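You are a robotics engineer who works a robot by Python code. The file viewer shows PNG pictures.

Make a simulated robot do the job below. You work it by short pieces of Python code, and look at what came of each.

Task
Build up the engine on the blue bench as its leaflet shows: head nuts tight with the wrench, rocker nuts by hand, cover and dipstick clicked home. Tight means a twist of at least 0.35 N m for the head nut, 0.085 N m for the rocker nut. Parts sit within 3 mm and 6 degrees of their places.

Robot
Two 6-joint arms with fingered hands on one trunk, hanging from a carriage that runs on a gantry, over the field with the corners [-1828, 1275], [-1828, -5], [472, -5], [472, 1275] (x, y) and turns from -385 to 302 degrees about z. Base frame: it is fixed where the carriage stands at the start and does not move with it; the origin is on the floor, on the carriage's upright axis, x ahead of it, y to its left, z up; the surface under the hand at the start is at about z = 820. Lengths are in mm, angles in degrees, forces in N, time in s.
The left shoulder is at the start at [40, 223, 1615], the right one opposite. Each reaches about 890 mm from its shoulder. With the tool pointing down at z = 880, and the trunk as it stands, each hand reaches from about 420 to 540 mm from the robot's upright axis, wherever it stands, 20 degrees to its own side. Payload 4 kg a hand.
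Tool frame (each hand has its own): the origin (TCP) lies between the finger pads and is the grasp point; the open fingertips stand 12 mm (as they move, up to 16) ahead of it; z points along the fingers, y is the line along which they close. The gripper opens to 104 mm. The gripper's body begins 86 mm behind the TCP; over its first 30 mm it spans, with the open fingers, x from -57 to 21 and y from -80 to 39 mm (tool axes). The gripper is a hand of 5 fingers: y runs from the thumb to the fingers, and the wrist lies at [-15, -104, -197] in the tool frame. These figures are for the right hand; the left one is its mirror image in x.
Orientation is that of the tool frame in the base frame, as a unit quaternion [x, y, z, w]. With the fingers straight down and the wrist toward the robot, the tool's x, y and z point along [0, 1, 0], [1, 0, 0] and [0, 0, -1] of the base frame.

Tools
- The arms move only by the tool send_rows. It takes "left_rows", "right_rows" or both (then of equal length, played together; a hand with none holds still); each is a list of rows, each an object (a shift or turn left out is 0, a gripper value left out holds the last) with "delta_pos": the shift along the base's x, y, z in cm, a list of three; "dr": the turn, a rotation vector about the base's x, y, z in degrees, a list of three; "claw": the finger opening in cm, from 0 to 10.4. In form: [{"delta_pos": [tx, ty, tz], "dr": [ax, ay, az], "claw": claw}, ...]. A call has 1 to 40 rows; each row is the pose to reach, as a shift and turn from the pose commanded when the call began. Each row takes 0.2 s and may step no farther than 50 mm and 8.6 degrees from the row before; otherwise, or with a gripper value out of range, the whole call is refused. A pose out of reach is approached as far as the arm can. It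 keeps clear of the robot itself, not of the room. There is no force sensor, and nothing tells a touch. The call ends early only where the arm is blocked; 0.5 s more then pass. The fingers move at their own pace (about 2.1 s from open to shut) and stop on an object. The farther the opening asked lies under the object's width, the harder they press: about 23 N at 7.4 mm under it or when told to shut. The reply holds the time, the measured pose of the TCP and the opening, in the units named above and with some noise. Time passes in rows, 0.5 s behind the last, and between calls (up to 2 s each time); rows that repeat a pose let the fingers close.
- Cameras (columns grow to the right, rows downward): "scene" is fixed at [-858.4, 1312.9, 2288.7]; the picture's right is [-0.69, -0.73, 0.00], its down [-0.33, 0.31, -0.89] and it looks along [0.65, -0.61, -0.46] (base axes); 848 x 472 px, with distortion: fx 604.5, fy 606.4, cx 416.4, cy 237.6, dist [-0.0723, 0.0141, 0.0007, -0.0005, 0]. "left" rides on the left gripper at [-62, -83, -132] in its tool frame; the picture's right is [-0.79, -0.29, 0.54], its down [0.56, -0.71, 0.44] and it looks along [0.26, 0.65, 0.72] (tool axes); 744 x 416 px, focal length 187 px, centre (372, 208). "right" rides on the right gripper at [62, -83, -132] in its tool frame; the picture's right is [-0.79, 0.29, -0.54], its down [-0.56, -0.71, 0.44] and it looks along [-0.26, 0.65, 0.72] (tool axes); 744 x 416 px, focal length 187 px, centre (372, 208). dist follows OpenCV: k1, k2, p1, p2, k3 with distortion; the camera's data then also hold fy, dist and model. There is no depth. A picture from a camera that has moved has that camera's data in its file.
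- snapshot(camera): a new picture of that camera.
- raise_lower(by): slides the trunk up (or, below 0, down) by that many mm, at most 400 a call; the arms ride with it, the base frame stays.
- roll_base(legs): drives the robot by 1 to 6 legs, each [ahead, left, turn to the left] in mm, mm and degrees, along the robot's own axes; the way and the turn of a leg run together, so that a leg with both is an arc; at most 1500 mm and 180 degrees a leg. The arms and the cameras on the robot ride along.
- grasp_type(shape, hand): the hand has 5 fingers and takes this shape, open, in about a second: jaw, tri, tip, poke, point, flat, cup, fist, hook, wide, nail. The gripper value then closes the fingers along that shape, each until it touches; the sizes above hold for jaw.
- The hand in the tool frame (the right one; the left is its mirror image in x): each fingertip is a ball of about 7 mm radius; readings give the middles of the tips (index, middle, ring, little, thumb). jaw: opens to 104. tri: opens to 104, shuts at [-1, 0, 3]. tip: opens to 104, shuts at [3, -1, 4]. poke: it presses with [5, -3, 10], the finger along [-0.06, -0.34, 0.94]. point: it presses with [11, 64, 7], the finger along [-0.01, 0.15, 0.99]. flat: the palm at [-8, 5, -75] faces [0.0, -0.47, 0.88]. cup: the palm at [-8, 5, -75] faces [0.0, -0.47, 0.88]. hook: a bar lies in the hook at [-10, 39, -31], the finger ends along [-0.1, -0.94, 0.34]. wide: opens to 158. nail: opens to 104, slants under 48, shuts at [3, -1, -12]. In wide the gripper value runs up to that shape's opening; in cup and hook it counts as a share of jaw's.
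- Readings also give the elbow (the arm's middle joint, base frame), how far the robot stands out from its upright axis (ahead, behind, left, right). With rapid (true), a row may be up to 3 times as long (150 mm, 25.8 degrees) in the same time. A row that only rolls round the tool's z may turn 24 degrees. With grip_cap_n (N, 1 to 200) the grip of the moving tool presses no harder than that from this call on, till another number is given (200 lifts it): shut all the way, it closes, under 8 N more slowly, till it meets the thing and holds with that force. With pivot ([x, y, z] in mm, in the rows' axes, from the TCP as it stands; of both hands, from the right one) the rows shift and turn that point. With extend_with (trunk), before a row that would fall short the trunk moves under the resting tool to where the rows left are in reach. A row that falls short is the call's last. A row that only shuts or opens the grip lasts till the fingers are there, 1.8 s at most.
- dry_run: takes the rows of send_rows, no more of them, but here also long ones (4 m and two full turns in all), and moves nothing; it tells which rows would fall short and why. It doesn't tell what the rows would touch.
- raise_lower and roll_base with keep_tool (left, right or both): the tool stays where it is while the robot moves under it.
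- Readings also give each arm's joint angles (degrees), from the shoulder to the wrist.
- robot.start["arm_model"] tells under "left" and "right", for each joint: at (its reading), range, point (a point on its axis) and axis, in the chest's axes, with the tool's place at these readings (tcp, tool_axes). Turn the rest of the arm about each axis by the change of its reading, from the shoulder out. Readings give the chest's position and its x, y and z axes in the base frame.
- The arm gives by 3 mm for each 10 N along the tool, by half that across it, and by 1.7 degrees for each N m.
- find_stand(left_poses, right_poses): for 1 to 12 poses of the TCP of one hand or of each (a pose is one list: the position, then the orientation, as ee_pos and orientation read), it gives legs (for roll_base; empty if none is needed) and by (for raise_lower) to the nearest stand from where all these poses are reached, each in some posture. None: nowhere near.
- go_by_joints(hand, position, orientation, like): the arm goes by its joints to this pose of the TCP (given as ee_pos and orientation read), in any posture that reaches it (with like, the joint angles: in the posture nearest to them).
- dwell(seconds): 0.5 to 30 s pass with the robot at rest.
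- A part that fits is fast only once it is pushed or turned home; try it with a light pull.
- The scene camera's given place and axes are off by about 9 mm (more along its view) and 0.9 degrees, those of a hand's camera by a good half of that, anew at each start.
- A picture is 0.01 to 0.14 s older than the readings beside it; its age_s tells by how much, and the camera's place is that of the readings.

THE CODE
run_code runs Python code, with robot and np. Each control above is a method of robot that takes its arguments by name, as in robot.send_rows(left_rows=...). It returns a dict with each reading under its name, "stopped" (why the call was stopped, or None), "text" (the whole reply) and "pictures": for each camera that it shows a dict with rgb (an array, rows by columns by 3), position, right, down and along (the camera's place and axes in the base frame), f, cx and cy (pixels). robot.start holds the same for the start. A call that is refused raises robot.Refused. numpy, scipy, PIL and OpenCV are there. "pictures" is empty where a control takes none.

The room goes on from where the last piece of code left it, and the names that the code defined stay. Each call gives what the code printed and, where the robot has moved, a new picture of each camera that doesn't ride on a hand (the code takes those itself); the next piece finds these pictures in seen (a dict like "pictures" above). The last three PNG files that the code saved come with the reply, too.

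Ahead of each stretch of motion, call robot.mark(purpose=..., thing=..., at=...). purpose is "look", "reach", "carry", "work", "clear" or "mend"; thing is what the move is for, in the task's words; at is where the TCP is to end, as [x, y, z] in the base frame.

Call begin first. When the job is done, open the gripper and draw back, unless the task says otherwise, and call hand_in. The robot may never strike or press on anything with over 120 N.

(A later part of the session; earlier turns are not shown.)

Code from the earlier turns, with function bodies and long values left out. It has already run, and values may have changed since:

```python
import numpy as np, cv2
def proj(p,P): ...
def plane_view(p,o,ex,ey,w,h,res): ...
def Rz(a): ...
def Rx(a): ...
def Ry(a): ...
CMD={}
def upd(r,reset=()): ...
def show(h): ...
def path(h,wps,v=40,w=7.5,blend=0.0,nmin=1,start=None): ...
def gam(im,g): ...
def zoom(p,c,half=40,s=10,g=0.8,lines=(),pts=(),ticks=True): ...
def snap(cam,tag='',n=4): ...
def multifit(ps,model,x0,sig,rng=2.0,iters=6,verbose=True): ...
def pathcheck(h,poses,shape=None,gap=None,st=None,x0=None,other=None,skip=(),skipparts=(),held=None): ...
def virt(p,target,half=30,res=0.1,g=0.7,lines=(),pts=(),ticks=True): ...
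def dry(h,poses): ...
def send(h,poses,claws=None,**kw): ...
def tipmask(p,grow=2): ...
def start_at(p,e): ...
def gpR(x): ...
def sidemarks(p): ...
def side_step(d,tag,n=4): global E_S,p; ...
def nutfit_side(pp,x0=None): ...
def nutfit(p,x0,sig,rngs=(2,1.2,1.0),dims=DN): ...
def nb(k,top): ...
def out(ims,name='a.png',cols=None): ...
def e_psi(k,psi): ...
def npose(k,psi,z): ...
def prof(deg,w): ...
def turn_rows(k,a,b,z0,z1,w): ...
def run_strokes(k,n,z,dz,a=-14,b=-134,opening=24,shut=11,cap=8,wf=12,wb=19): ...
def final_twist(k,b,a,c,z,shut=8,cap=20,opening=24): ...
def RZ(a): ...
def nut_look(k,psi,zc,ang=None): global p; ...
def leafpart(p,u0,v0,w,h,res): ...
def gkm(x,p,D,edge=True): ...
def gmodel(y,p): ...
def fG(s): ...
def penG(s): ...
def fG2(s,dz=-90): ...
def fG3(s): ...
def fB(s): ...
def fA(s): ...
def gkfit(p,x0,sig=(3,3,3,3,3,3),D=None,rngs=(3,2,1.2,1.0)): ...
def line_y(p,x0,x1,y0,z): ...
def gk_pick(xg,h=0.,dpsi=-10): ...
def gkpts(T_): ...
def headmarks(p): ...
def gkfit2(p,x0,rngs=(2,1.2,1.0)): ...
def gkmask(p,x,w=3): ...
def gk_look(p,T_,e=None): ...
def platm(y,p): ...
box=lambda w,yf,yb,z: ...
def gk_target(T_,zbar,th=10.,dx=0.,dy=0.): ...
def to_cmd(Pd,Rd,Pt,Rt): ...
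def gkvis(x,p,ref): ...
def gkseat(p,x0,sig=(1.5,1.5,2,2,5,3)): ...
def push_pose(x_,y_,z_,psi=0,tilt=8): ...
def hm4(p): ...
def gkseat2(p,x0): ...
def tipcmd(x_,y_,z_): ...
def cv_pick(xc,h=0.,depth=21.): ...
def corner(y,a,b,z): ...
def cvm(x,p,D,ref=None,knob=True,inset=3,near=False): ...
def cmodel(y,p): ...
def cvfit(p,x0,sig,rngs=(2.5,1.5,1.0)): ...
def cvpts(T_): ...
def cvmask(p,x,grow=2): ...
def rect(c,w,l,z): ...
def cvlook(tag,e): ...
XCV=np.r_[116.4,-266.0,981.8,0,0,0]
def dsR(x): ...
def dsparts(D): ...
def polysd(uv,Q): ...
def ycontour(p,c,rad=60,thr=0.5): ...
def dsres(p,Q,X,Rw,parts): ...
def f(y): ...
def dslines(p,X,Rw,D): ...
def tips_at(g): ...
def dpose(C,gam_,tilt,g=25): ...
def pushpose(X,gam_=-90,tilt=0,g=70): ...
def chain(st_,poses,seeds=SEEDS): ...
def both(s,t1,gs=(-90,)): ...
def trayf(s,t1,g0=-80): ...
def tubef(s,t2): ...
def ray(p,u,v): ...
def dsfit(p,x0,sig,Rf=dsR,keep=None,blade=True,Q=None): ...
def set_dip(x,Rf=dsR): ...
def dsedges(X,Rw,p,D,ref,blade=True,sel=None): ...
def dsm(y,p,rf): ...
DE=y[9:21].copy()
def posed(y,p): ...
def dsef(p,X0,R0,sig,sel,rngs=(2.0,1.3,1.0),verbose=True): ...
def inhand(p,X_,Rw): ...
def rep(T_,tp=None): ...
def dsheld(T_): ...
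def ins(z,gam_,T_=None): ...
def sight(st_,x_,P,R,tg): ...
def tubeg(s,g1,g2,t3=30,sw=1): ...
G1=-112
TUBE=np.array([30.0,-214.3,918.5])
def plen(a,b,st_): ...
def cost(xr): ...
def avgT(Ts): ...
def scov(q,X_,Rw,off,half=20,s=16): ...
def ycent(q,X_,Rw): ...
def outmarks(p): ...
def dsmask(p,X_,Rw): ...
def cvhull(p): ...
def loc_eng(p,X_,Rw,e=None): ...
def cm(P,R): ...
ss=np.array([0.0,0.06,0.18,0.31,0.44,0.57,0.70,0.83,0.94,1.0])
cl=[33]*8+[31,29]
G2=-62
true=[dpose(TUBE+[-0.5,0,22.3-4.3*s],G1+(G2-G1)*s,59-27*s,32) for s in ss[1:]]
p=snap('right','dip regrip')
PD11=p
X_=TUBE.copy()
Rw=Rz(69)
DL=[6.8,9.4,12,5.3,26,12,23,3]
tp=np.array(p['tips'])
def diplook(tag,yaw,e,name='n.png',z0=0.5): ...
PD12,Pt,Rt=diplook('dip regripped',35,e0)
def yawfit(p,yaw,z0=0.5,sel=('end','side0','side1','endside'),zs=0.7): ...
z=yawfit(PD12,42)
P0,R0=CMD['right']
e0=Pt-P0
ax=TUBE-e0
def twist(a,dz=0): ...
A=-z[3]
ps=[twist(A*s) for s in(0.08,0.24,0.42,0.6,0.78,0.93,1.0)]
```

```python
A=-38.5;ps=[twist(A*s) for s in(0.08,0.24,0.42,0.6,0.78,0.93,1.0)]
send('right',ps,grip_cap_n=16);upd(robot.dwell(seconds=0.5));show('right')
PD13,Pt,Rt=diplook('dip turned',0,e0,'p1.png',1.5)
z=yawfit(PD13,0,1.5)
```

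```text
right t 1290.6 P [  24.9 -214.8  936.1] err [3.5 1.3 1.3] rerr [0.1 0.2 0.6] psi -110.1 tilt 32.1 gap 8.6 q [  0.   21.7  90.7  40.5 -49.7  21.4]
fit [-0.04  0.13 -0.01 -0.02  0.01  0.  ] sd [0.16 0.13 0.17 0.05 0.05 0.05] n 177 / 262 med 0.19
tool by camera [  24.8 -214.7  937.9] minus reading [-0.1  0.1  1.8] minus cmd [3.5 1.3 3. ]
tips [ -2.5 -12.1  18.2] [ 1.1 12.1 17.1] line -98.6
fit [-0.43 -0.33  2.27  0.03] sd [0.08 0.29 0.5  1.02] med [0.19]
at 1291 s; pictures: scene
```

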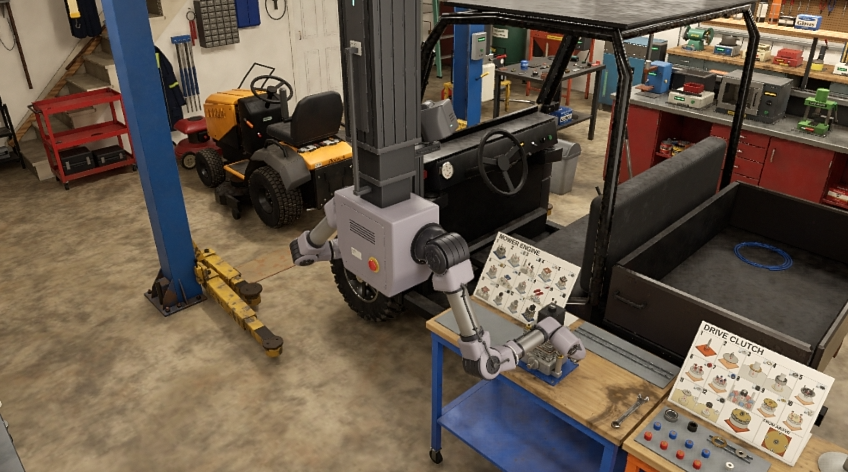

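View /workdir/runs/start0/p1.png

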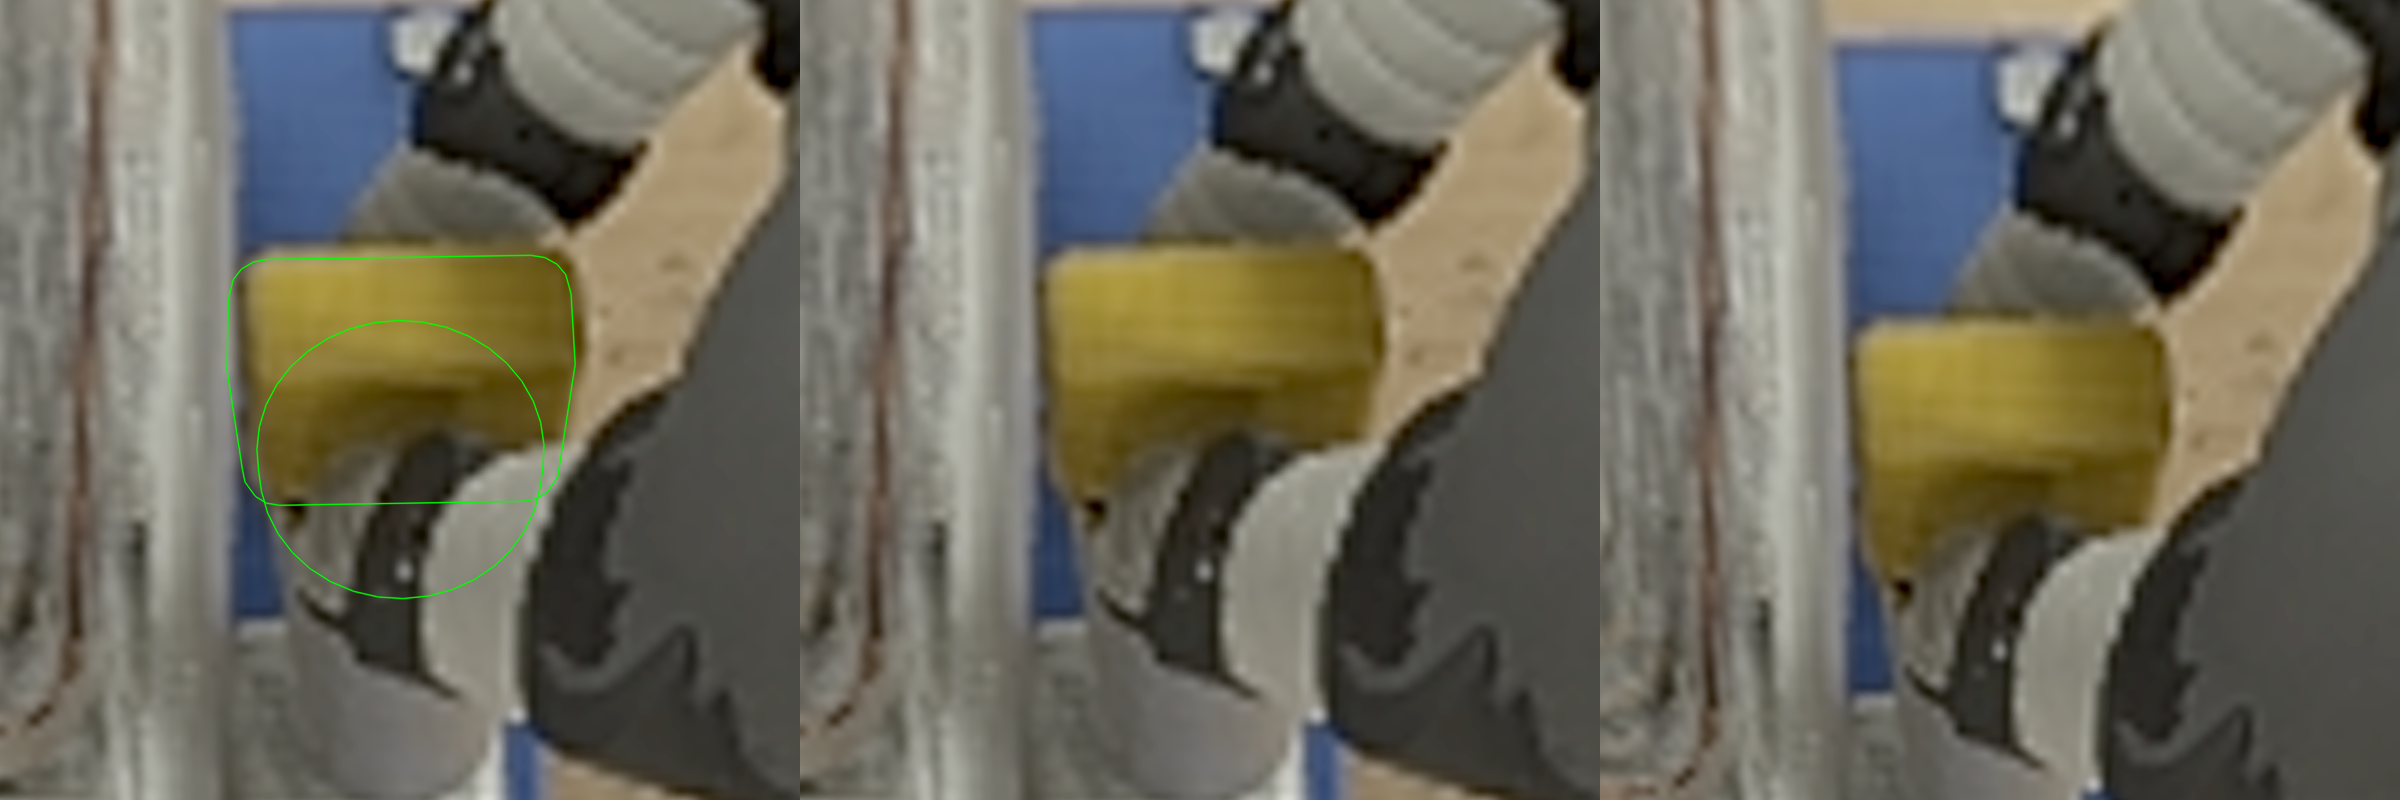

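```python
P0,R0=CMD['right'];e0=Pt-P0;PZ0=(P0.copy(),R0,e0.copy())
send('right',[(P0+[0.3,0,-d],R0) for d in(2,4.5,7,9,10,10)]);upd(robot.dwell(seconds=0.5));show('right')
PD14,Pt,Rt=diplook('dip pressed',0,e0+[0,0,4],'p2.png',0.5)
z=yawfit(PD14,0,1.0,zs=1.5);print('deflection',Pt-CMD['right'][0]-e0)
```

```text
right t 1292.8 P [  24.  -216.1  932. ] err [ 2.3 -0.   7.2] rerr [0.4 0.3 0.7] psi -110.1 tilt 32.0 gap 9.6 q [  0.4  21.6  89.6  41.2 -49.2  20.4]
fit [ 0.12  0.02  0.12 -0.    0.1  -0.01] sd [0.15 0.13 0.18 0.06 0.06 0.05] n 162 / 267 med 0.18
tool by camera [  24.6 -217.1  932.5] minus reading [ 0.6 -1.   0.5] minus cmd [ 2.9 -1.1  7.6]
tips [ -1.  -12.9  13.2] [ 2.4  9.7 12.9] line -98.5
fit [ 1.17 -2.48 -3.36  2.41] sd [0.07 0.33 0.58 0.85] med [0.12]
deflection [-0.5 -2.4  4.6]
at 1293 s; pictures: scene
```

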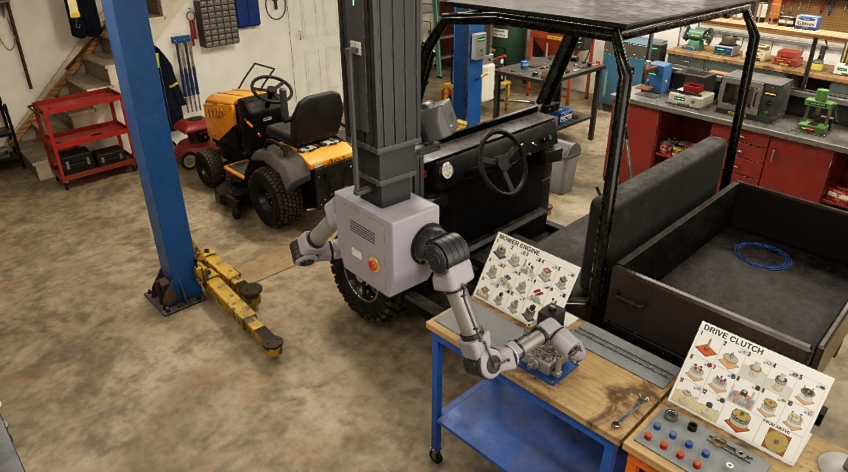

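View /workdir/runs/start0/p2.png

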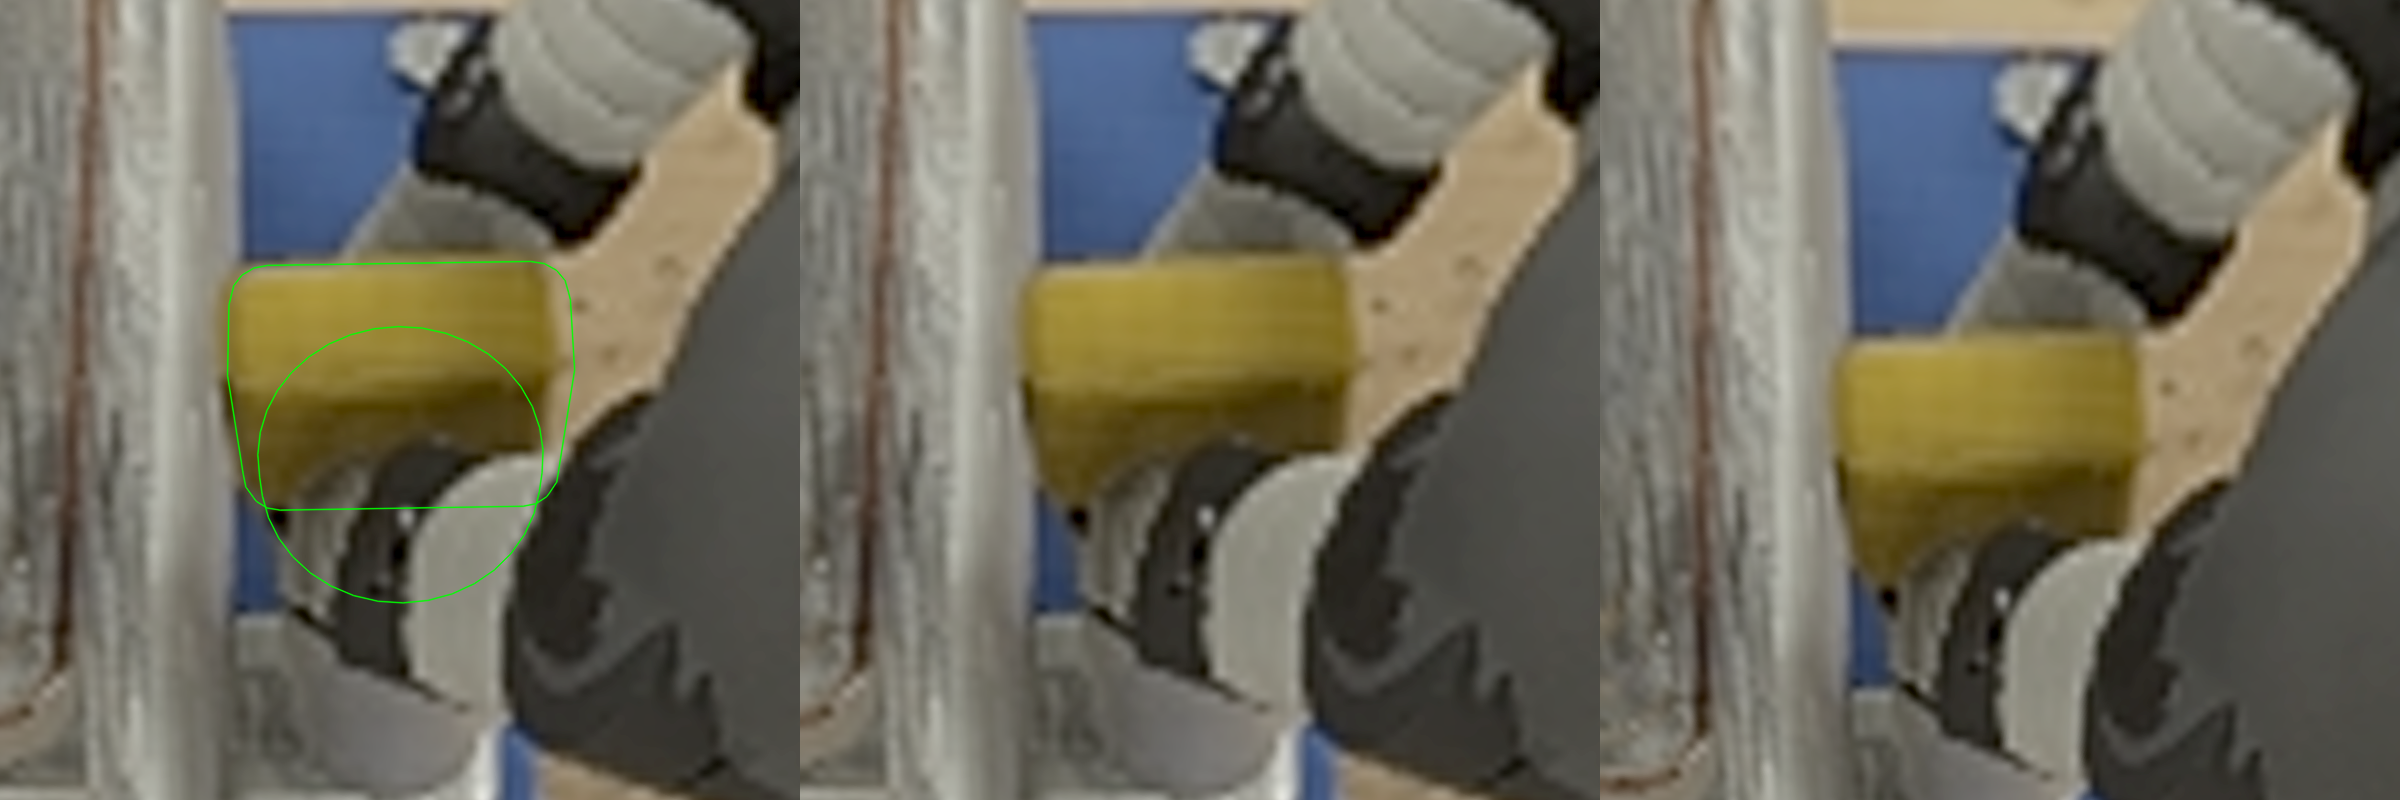

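```python
P0,R0=CMD['right']
send('right',[(P0+[0,0,d],R0) for d in(2.5,5,7.5,9,9)]);upd(robot.dwell(seconds=0.5));show('right')
PD15,Pt,Rt=diplook('dip pull',0,e0+[0,0,-2],'p3.png',0.)
z=yawfit(PD15,1,0.,zs=1.5);print('deflection',Pt-CMD['right'][0]-e0)
```

```text
right t 1294.8 P [  24.2 -214.1  934.2] err [2.5 2.  0.4] rerr [0.2 0.4 0.6] psi -110.1 tilt 31.9 gap 8.1 q [  0.   21.6  90.5  40.5 -49.5  21.1]
fit [ 0.05 -0.02  0.08  0.02  0.03  0.01] sd [0.16 0.12 0.17 0.05 0.06 0.05] n 179 / 266 med 0.23
tool by camera [  25.  -214.2  936.2] minus reading [ 0.8 -0.1  2. ] minus cmd [3.4 1.9 2.3]
tips [ -1.5 -12.1  16.5] [ 1.1 11.6 16. ] line -96.2
fit [ 0.27 -0.97 -1.49 -0.61] sd [0.07 0.33 0.6  1.03] med [0.11]
deflection [-0.1  0.6 -0.7]
at 1295 s; pictures: scene
```

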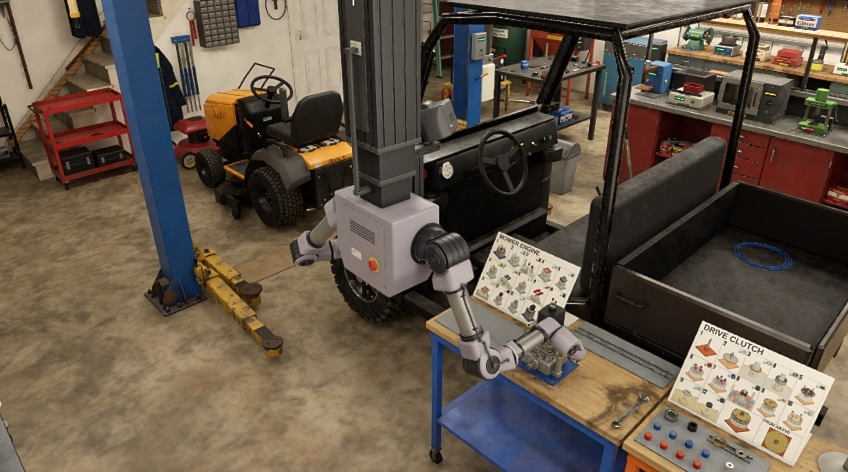

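View /workdir/runs/start0/p3.png

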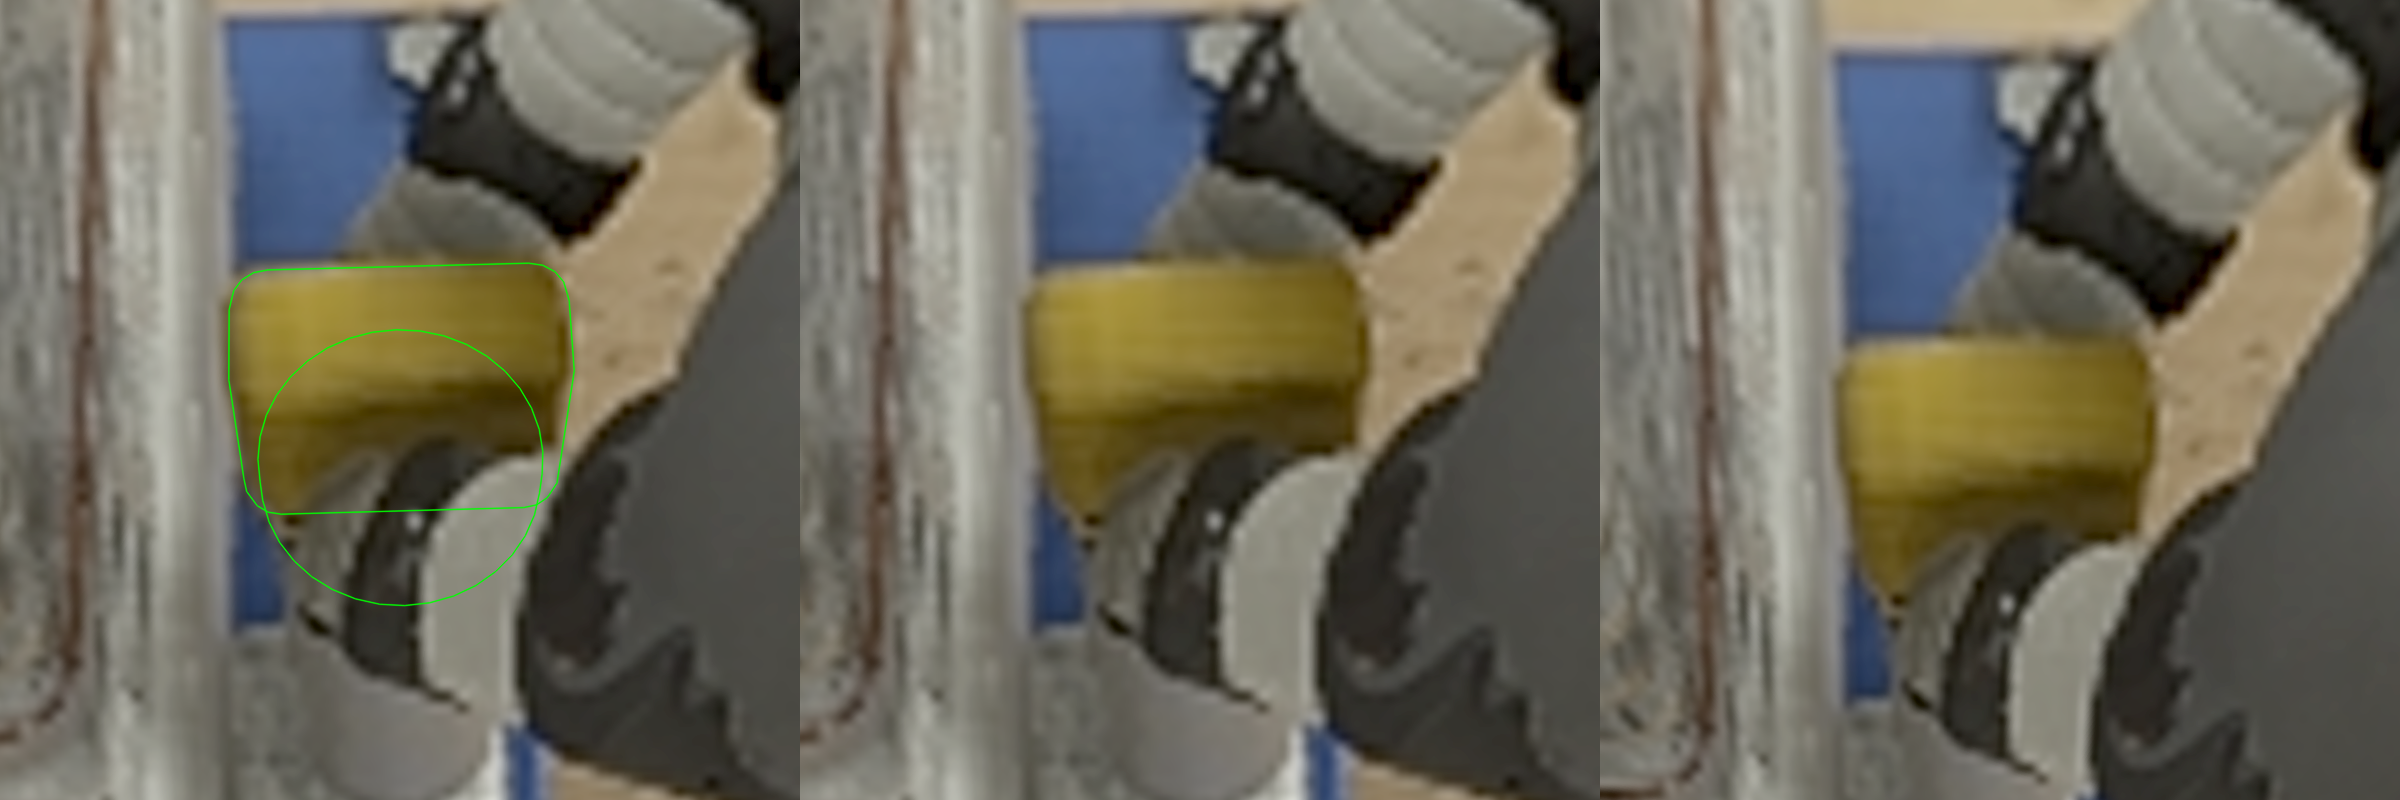

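```python
P0,R0=CMD['right']
send('right',[(P0+[0,0,d],R0) for d in(1.8,3.5,3.5)]);upd(robot.dwell(seconds=0.5));show('right')
PD16,Pt,Rt=diplook('dip pull 2',0,e0+[0,0.5,-2],'p4.png',0.)
z=yawfit(PD16,1,0.,zs=1.5);print('deflection',Pt-CMD['right'][0]-e0)
c=proj(PD15,(TUBE+[0,0,17])[None])[0]
out([zoom(q,c,24,9,0.8) for q in(PD13,PD14,PD15,PD16)],'p5.png',cols=4)
```

```text
right t 1296.4 P [  24.8 -214.4  939.1] err [3.1 1.7 1.8] rerr [0.2 0.3 0.6] psi -110.1 tilt 32.0 gap 8.7 q [ -0.1  21.8  91.2  40.3 -50.   21.7]
fit [-0.08  0.38  0.14  0.01  0.02  0.02] sd [0.17 0.14 0.17 0.06 0.06 0.05] n 184 / 266 med 0.22
tool by camera [  25.4 -214.4  940.1] minus reading [0.6 0.  1. ] minus cmd [3.7 1.7 2.8]
tips [ -1.2 -12.4  20.5] [ 2.  11.5 20.4] line -97.5
fit [0.4  0.41 0.68 1.61] sd [0.08 0.35 0.64 0.88] med [0.13]
deflection [ 0.2  0.4 -0.3]
at 1296 s; pictures: scene, p5.png
```

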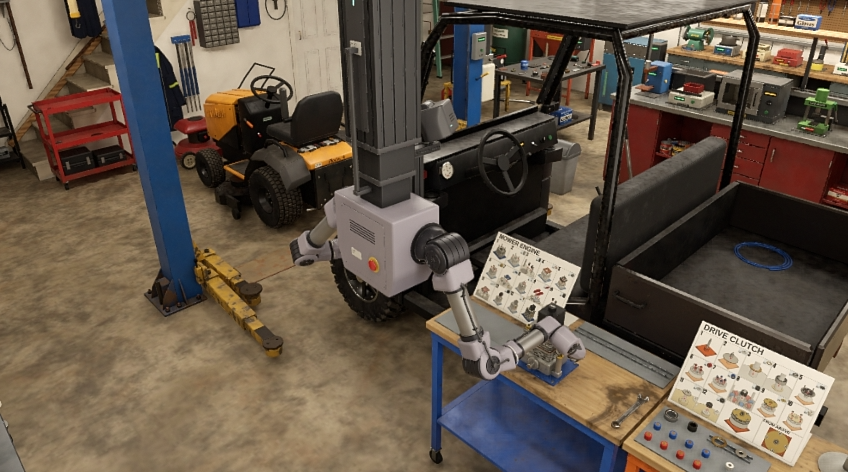

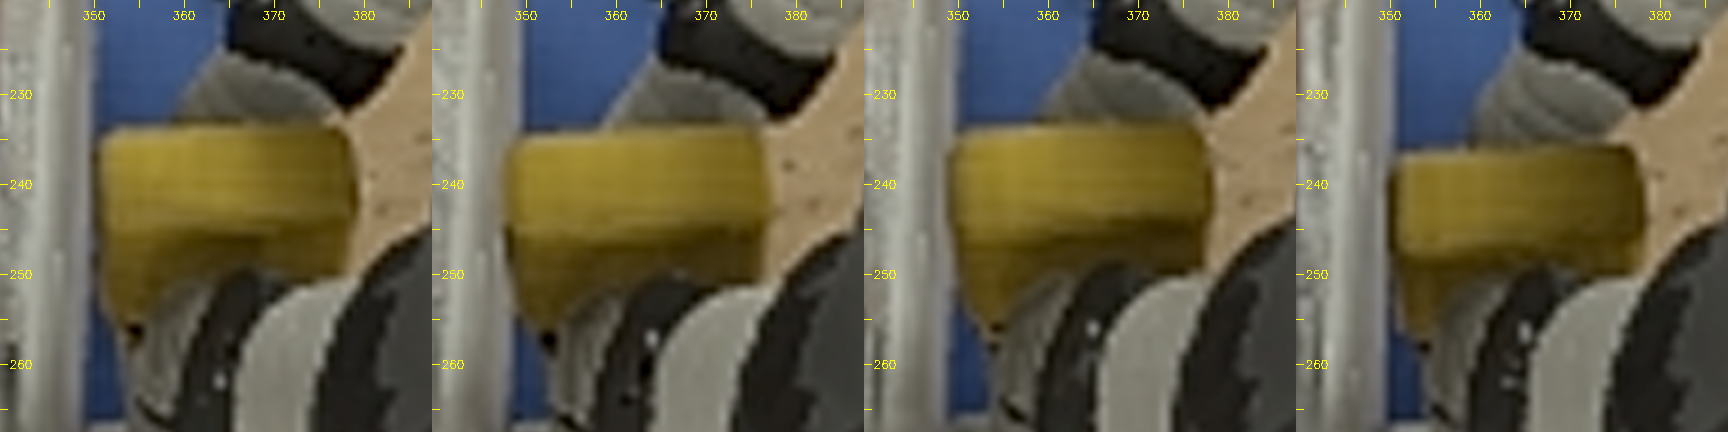

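View /workdir/runs/start0/p5.png

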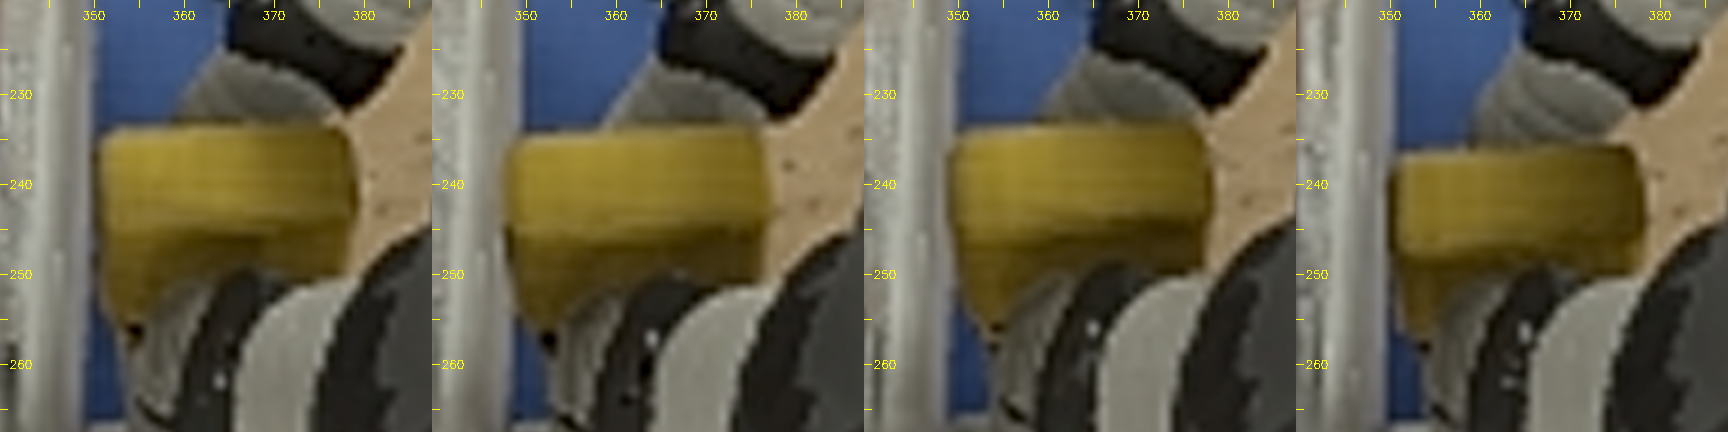

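```python
P0,R0=CMD['right']
ds_=(2,5,8,11,13.5,15,15)
send('right',[(P0+[-0.5*max(0,d-6)/9,2.0*max(0,d-6)/9,-d],R0) for d in ds_],[4]*len(ds_),grip_cap_n=24);upd(robot.dwell(seconds=0.5));show('right')
PD17,Pt,Rt=diplook('dip pressed 2',0,e0+[0,-2,6],'p6.png',0.)
z=yawfit(PD17,1,0.,zs=1.5);print('deflection',Pt-CMD['right'][0]-e0)
out([zoom(q,c,24,9,0.8) for q in(PD14,PD15,PD16,PD17)],'p7.png',cols=4)
```

```text
right t 1298.5 P [  24.6 -217.6  933.1] err [ 3.4 -3.5 10.8] rerr [-0.4  0.2  0.3] psi -110.3 tilt 32.3 gap 8.9 q [ -0.1  21.6  90.1  41.1 -48.4  20.7]
fit [ 0.    0.04  0.05 -0.01  0.01 -0.03] sd [0.18 0.16 0.21 0.07 0.06 0.06] n 106 / 260 med 0.27
tool by camera [  24.4 -213.5  931.5] minus reading [-0.2  4.1 -1.6] minus cmd [3.2 0.6 9.1]
tips [-1.3 -7.4 13.1] [ 0.1 13.2 11.3] line -94.0
fit [ 0.73 -0.39 -1.53  8.01] sd [0.08 0.41 0.65 1.44] med [0.1]
deflection [-0.3 -0.8  6.1]
at 1299 s; pictures: scene, p7.png
```

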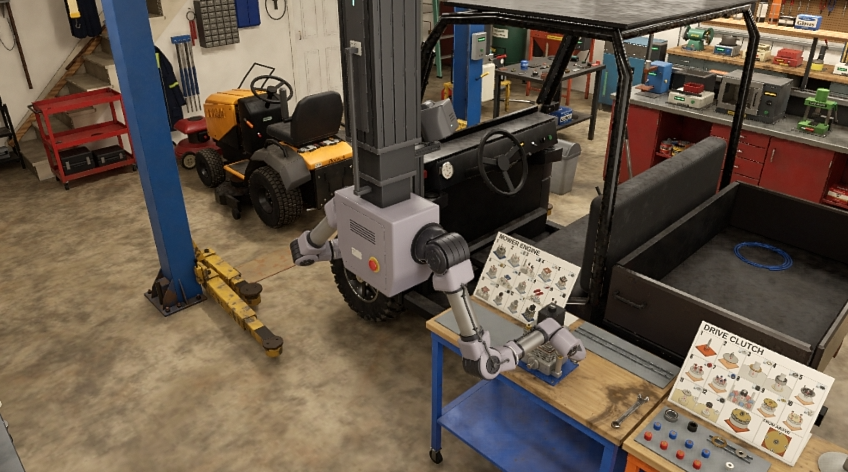

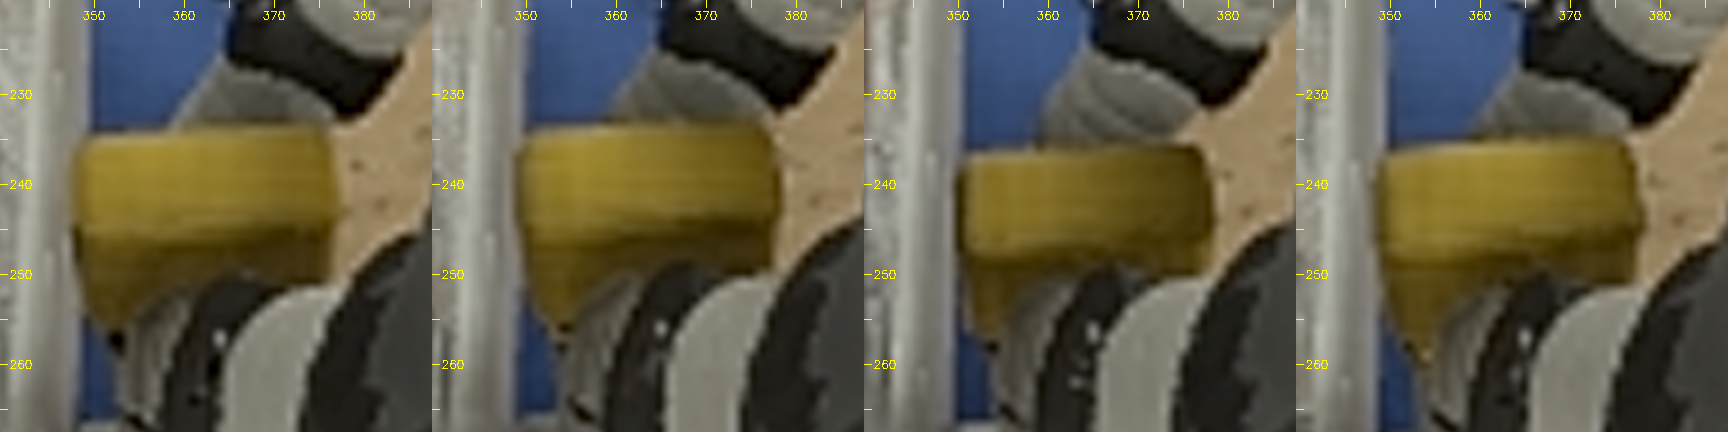

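```python
P1,_=CMD['right']
send('right',[(P0+[-0.5*max(0,d-6)/9,2.0*max(0,d-6)/9,-d],R0) for d in(12,9,6,4,2,2)]);show('right')
PD18,Pt,Rt=diplook('dip pull 3',0,e0+[0,0.5,-1.5],'p8.png',0.)
z=yawfit(PD18,1,0.,zs=1.5);print('deflection',Pt-CMD['right'][0]-e0)
out([zoom(q,c,24,9,0.8) for q in(PD15,PD16,PD17,PD18)],'p9.png',cols=4)
```

```text
right t 1300.2 P [  27.  -215.5  936.5] err [5.3 0.6 1.2] rerr [0.1 0.4 0.1] psi -110.6 tilt 31.9 gap 7.6 q [ -0.2  21.5  90.9  39.8 -49.5  21.9]
fit [ 0.07  0.13  0.02  0.01 -0.   -0.02] sd [0.16 0.12 0.16 0.05 0.06 0.05] n 179 / 266 med 0.19
tool by camera [  25.5 -215.2  937.9] minus reading [-1.5  0.3  1.4] minus cmd [3.8 0.9 2.6]
tips [ -0.7 -11.   18.7] [ 0.3 10.9 17.1] line -92.8
fit [0.46 0.   0.58 1.49] sd [0.08 0.35 0.64 1.01] med [0.19]
deflection [ 0.4 -0.5 -0.5]
at 1300 s; pictures: scene, p9.png
```

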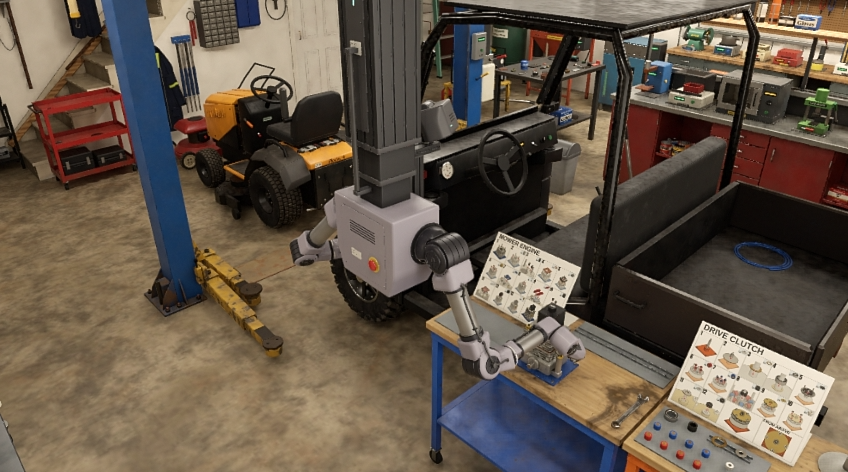

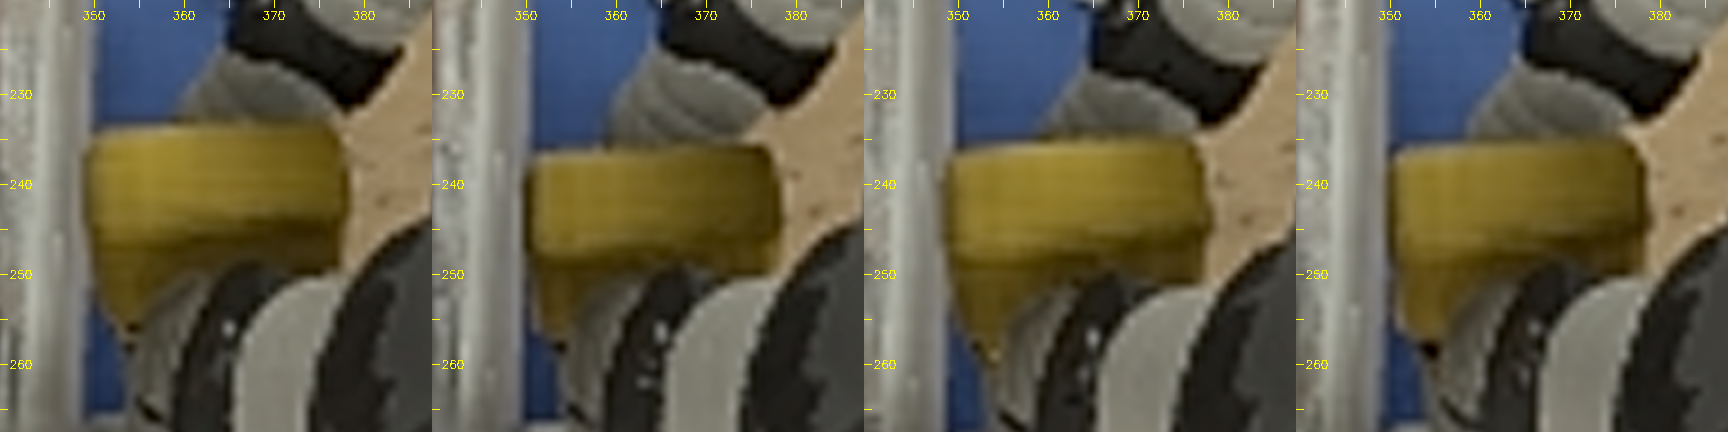

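```python
P0,R0=CMD['right'];set_dip(np.r_[TUBE,0,0,0],gpR)
robot.mark(purpose='clear',thing='dipstick',at=[-110.,-150.,950.])
ps=[(P0,R0)]+path('right',[(P0+[-22,0,6],R0),(np.array([-105,-170,945.]),Rz(8)@R0)],32,6,8)
print(pathcheck('right',[(P+e0,R) for P,R in ps],'tip',30),dry('right',ps))
send('right',ps,[30,40,50]+[60]*(len(ps)-3),grip_cap_n=200);upd(robot.dwell(seconds=0.5));show('right')
p=snap('right','dip done');PD19=p;start_at(p,e0)
L=dslines(p,TUBE,Rz(0),DL)[1:3]
out([virt(p,TUBE+[0,0,10],35,0.09,lines=L),virt(p,TUBE+[0,0,10],35,0.09),p['rgb']],'q1.png',cols=3)
```

```text
{'margin': 33.2, 'clear': (5.3, 'dip', 'thumbtip', 0), 'jump': 9, 'n': 7, 'x': array([ -1. ,  42.7,  80.1,  76.5, -47.9,  -1.3])} (True, 'every row is in reach')
right t 1303.6 P [-100.5 -170.7  945.8] err [ 4.5 -0.7  0.8] rerr [-0.1  0.5  0.1] psi -102.5 tilt 31.8 gap 58.0 q [ -0.9  42.4  80.1  75.6 -47.8  -1.4]
at 1304 s; pictures: scene
```

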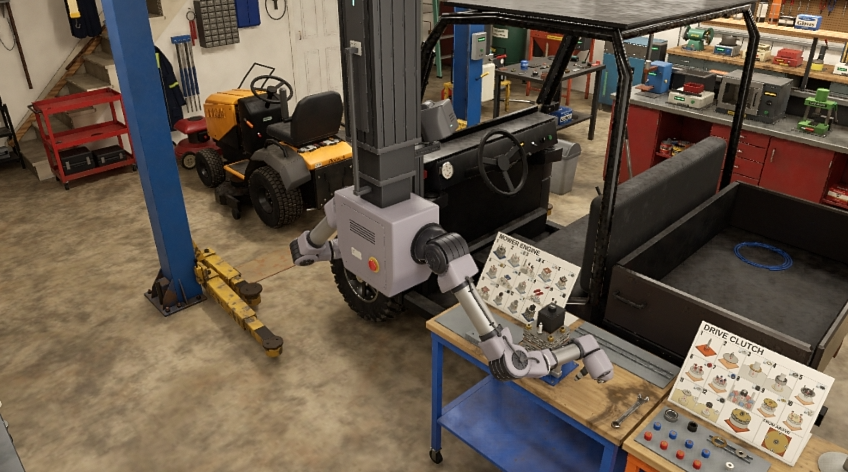

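View /workdir/runs/start0/q1.png

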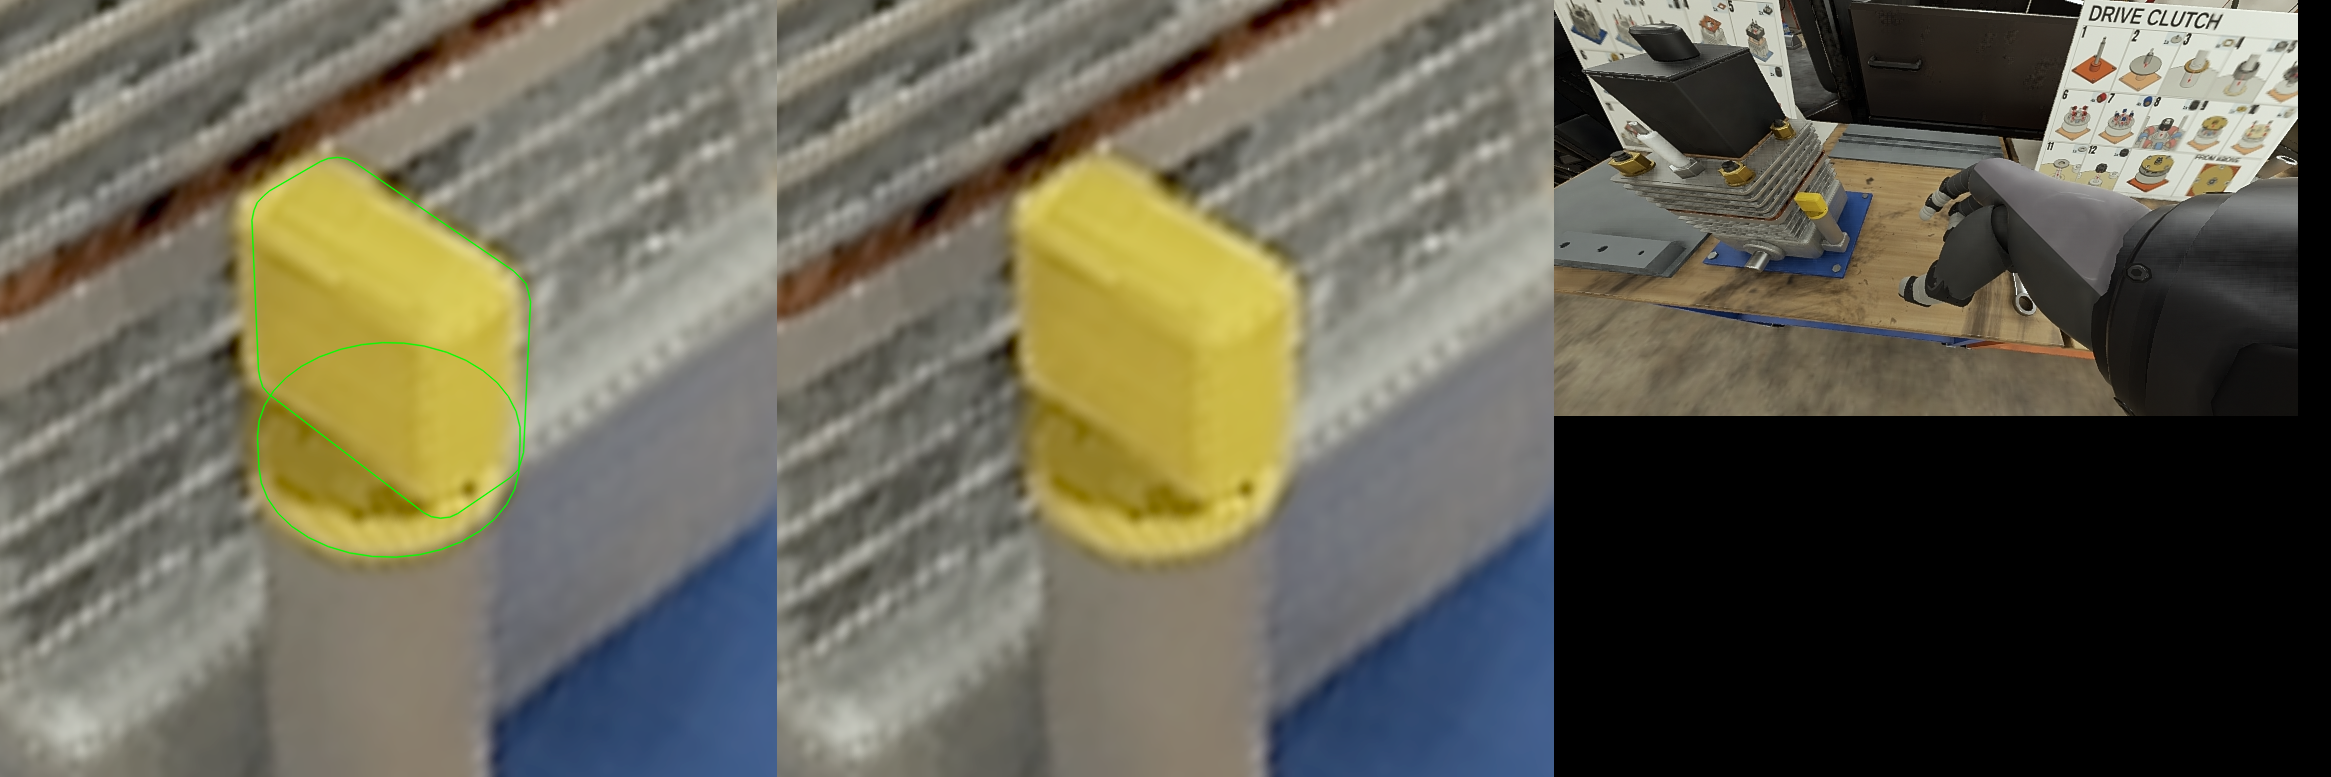

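```python
p=PD19;(Pt,Rt),cs=loc_eng(p,TUBE,Rz(0))
def fit3(p,yaw,sel):
    z=np.array([0,0,0.5,yaw,0,0],float);Rf=lambda v:Rz(v[3])@Rx(v[4])@Ry(v[5])
    for r_ in(2.0,1.3,1.0):
        rf=(TUBE+z[:3],Rf(z));z=multifit([p],lambda v,p:dsedges(TUBE+v[:3],Rf(v),p,DE,rf,sel=sel),z,[0.25,0.25,3,6,1,1],rng=r_,iters=3,verbose=r_==1.0)
    return z
sel=('end','side0','side1','endside','junc','rim','collar')
za=fit3(PD19,0,sel);zb=fit3(PD11,68,('end','side0','side1','endside','junc','rim'))
p['mask']=tipmask(p);xc=cvfit(p,XCV,[0.7,0.7,1,1,1,1],rngs=(1.5,1.0))
out([virt(p,(95,-245,1005),70,0.14),virt(p,(85,-235,920),130,0.26)],'q2.png')
```

```text
fit [-0.14  0.28  0.01  0.06 -0.05 -0.07] sd [0.23 0.3  0.31 0.05 0.05 0.07] n 172 / 241 med 0.2
tool by camera [-102.1 -169.   947.4] minus reading [-1.6  1.7  1.6] minus cmd [2.9 1.  2.4]
fit [ 0.18  0.25  0.58  2.02 -1.   -1.08] sd [0.21 0.18 0.31 0.7  0.59 0.66] med [0.14]
fit [-0.46 -0.17  1.91 67.89 -0.23  0.1 ] sd [0.15 0.2  0.57 0.73 0.55 0.59] med [0.19]
fit [ 116.06 -266.44  981.75   -0.88    0.01    0.2 ] sd [0.19 0.15 0.06 0.25 0.1  0.11] med [0.15]
at 1304 s; pictures: q2.png
```

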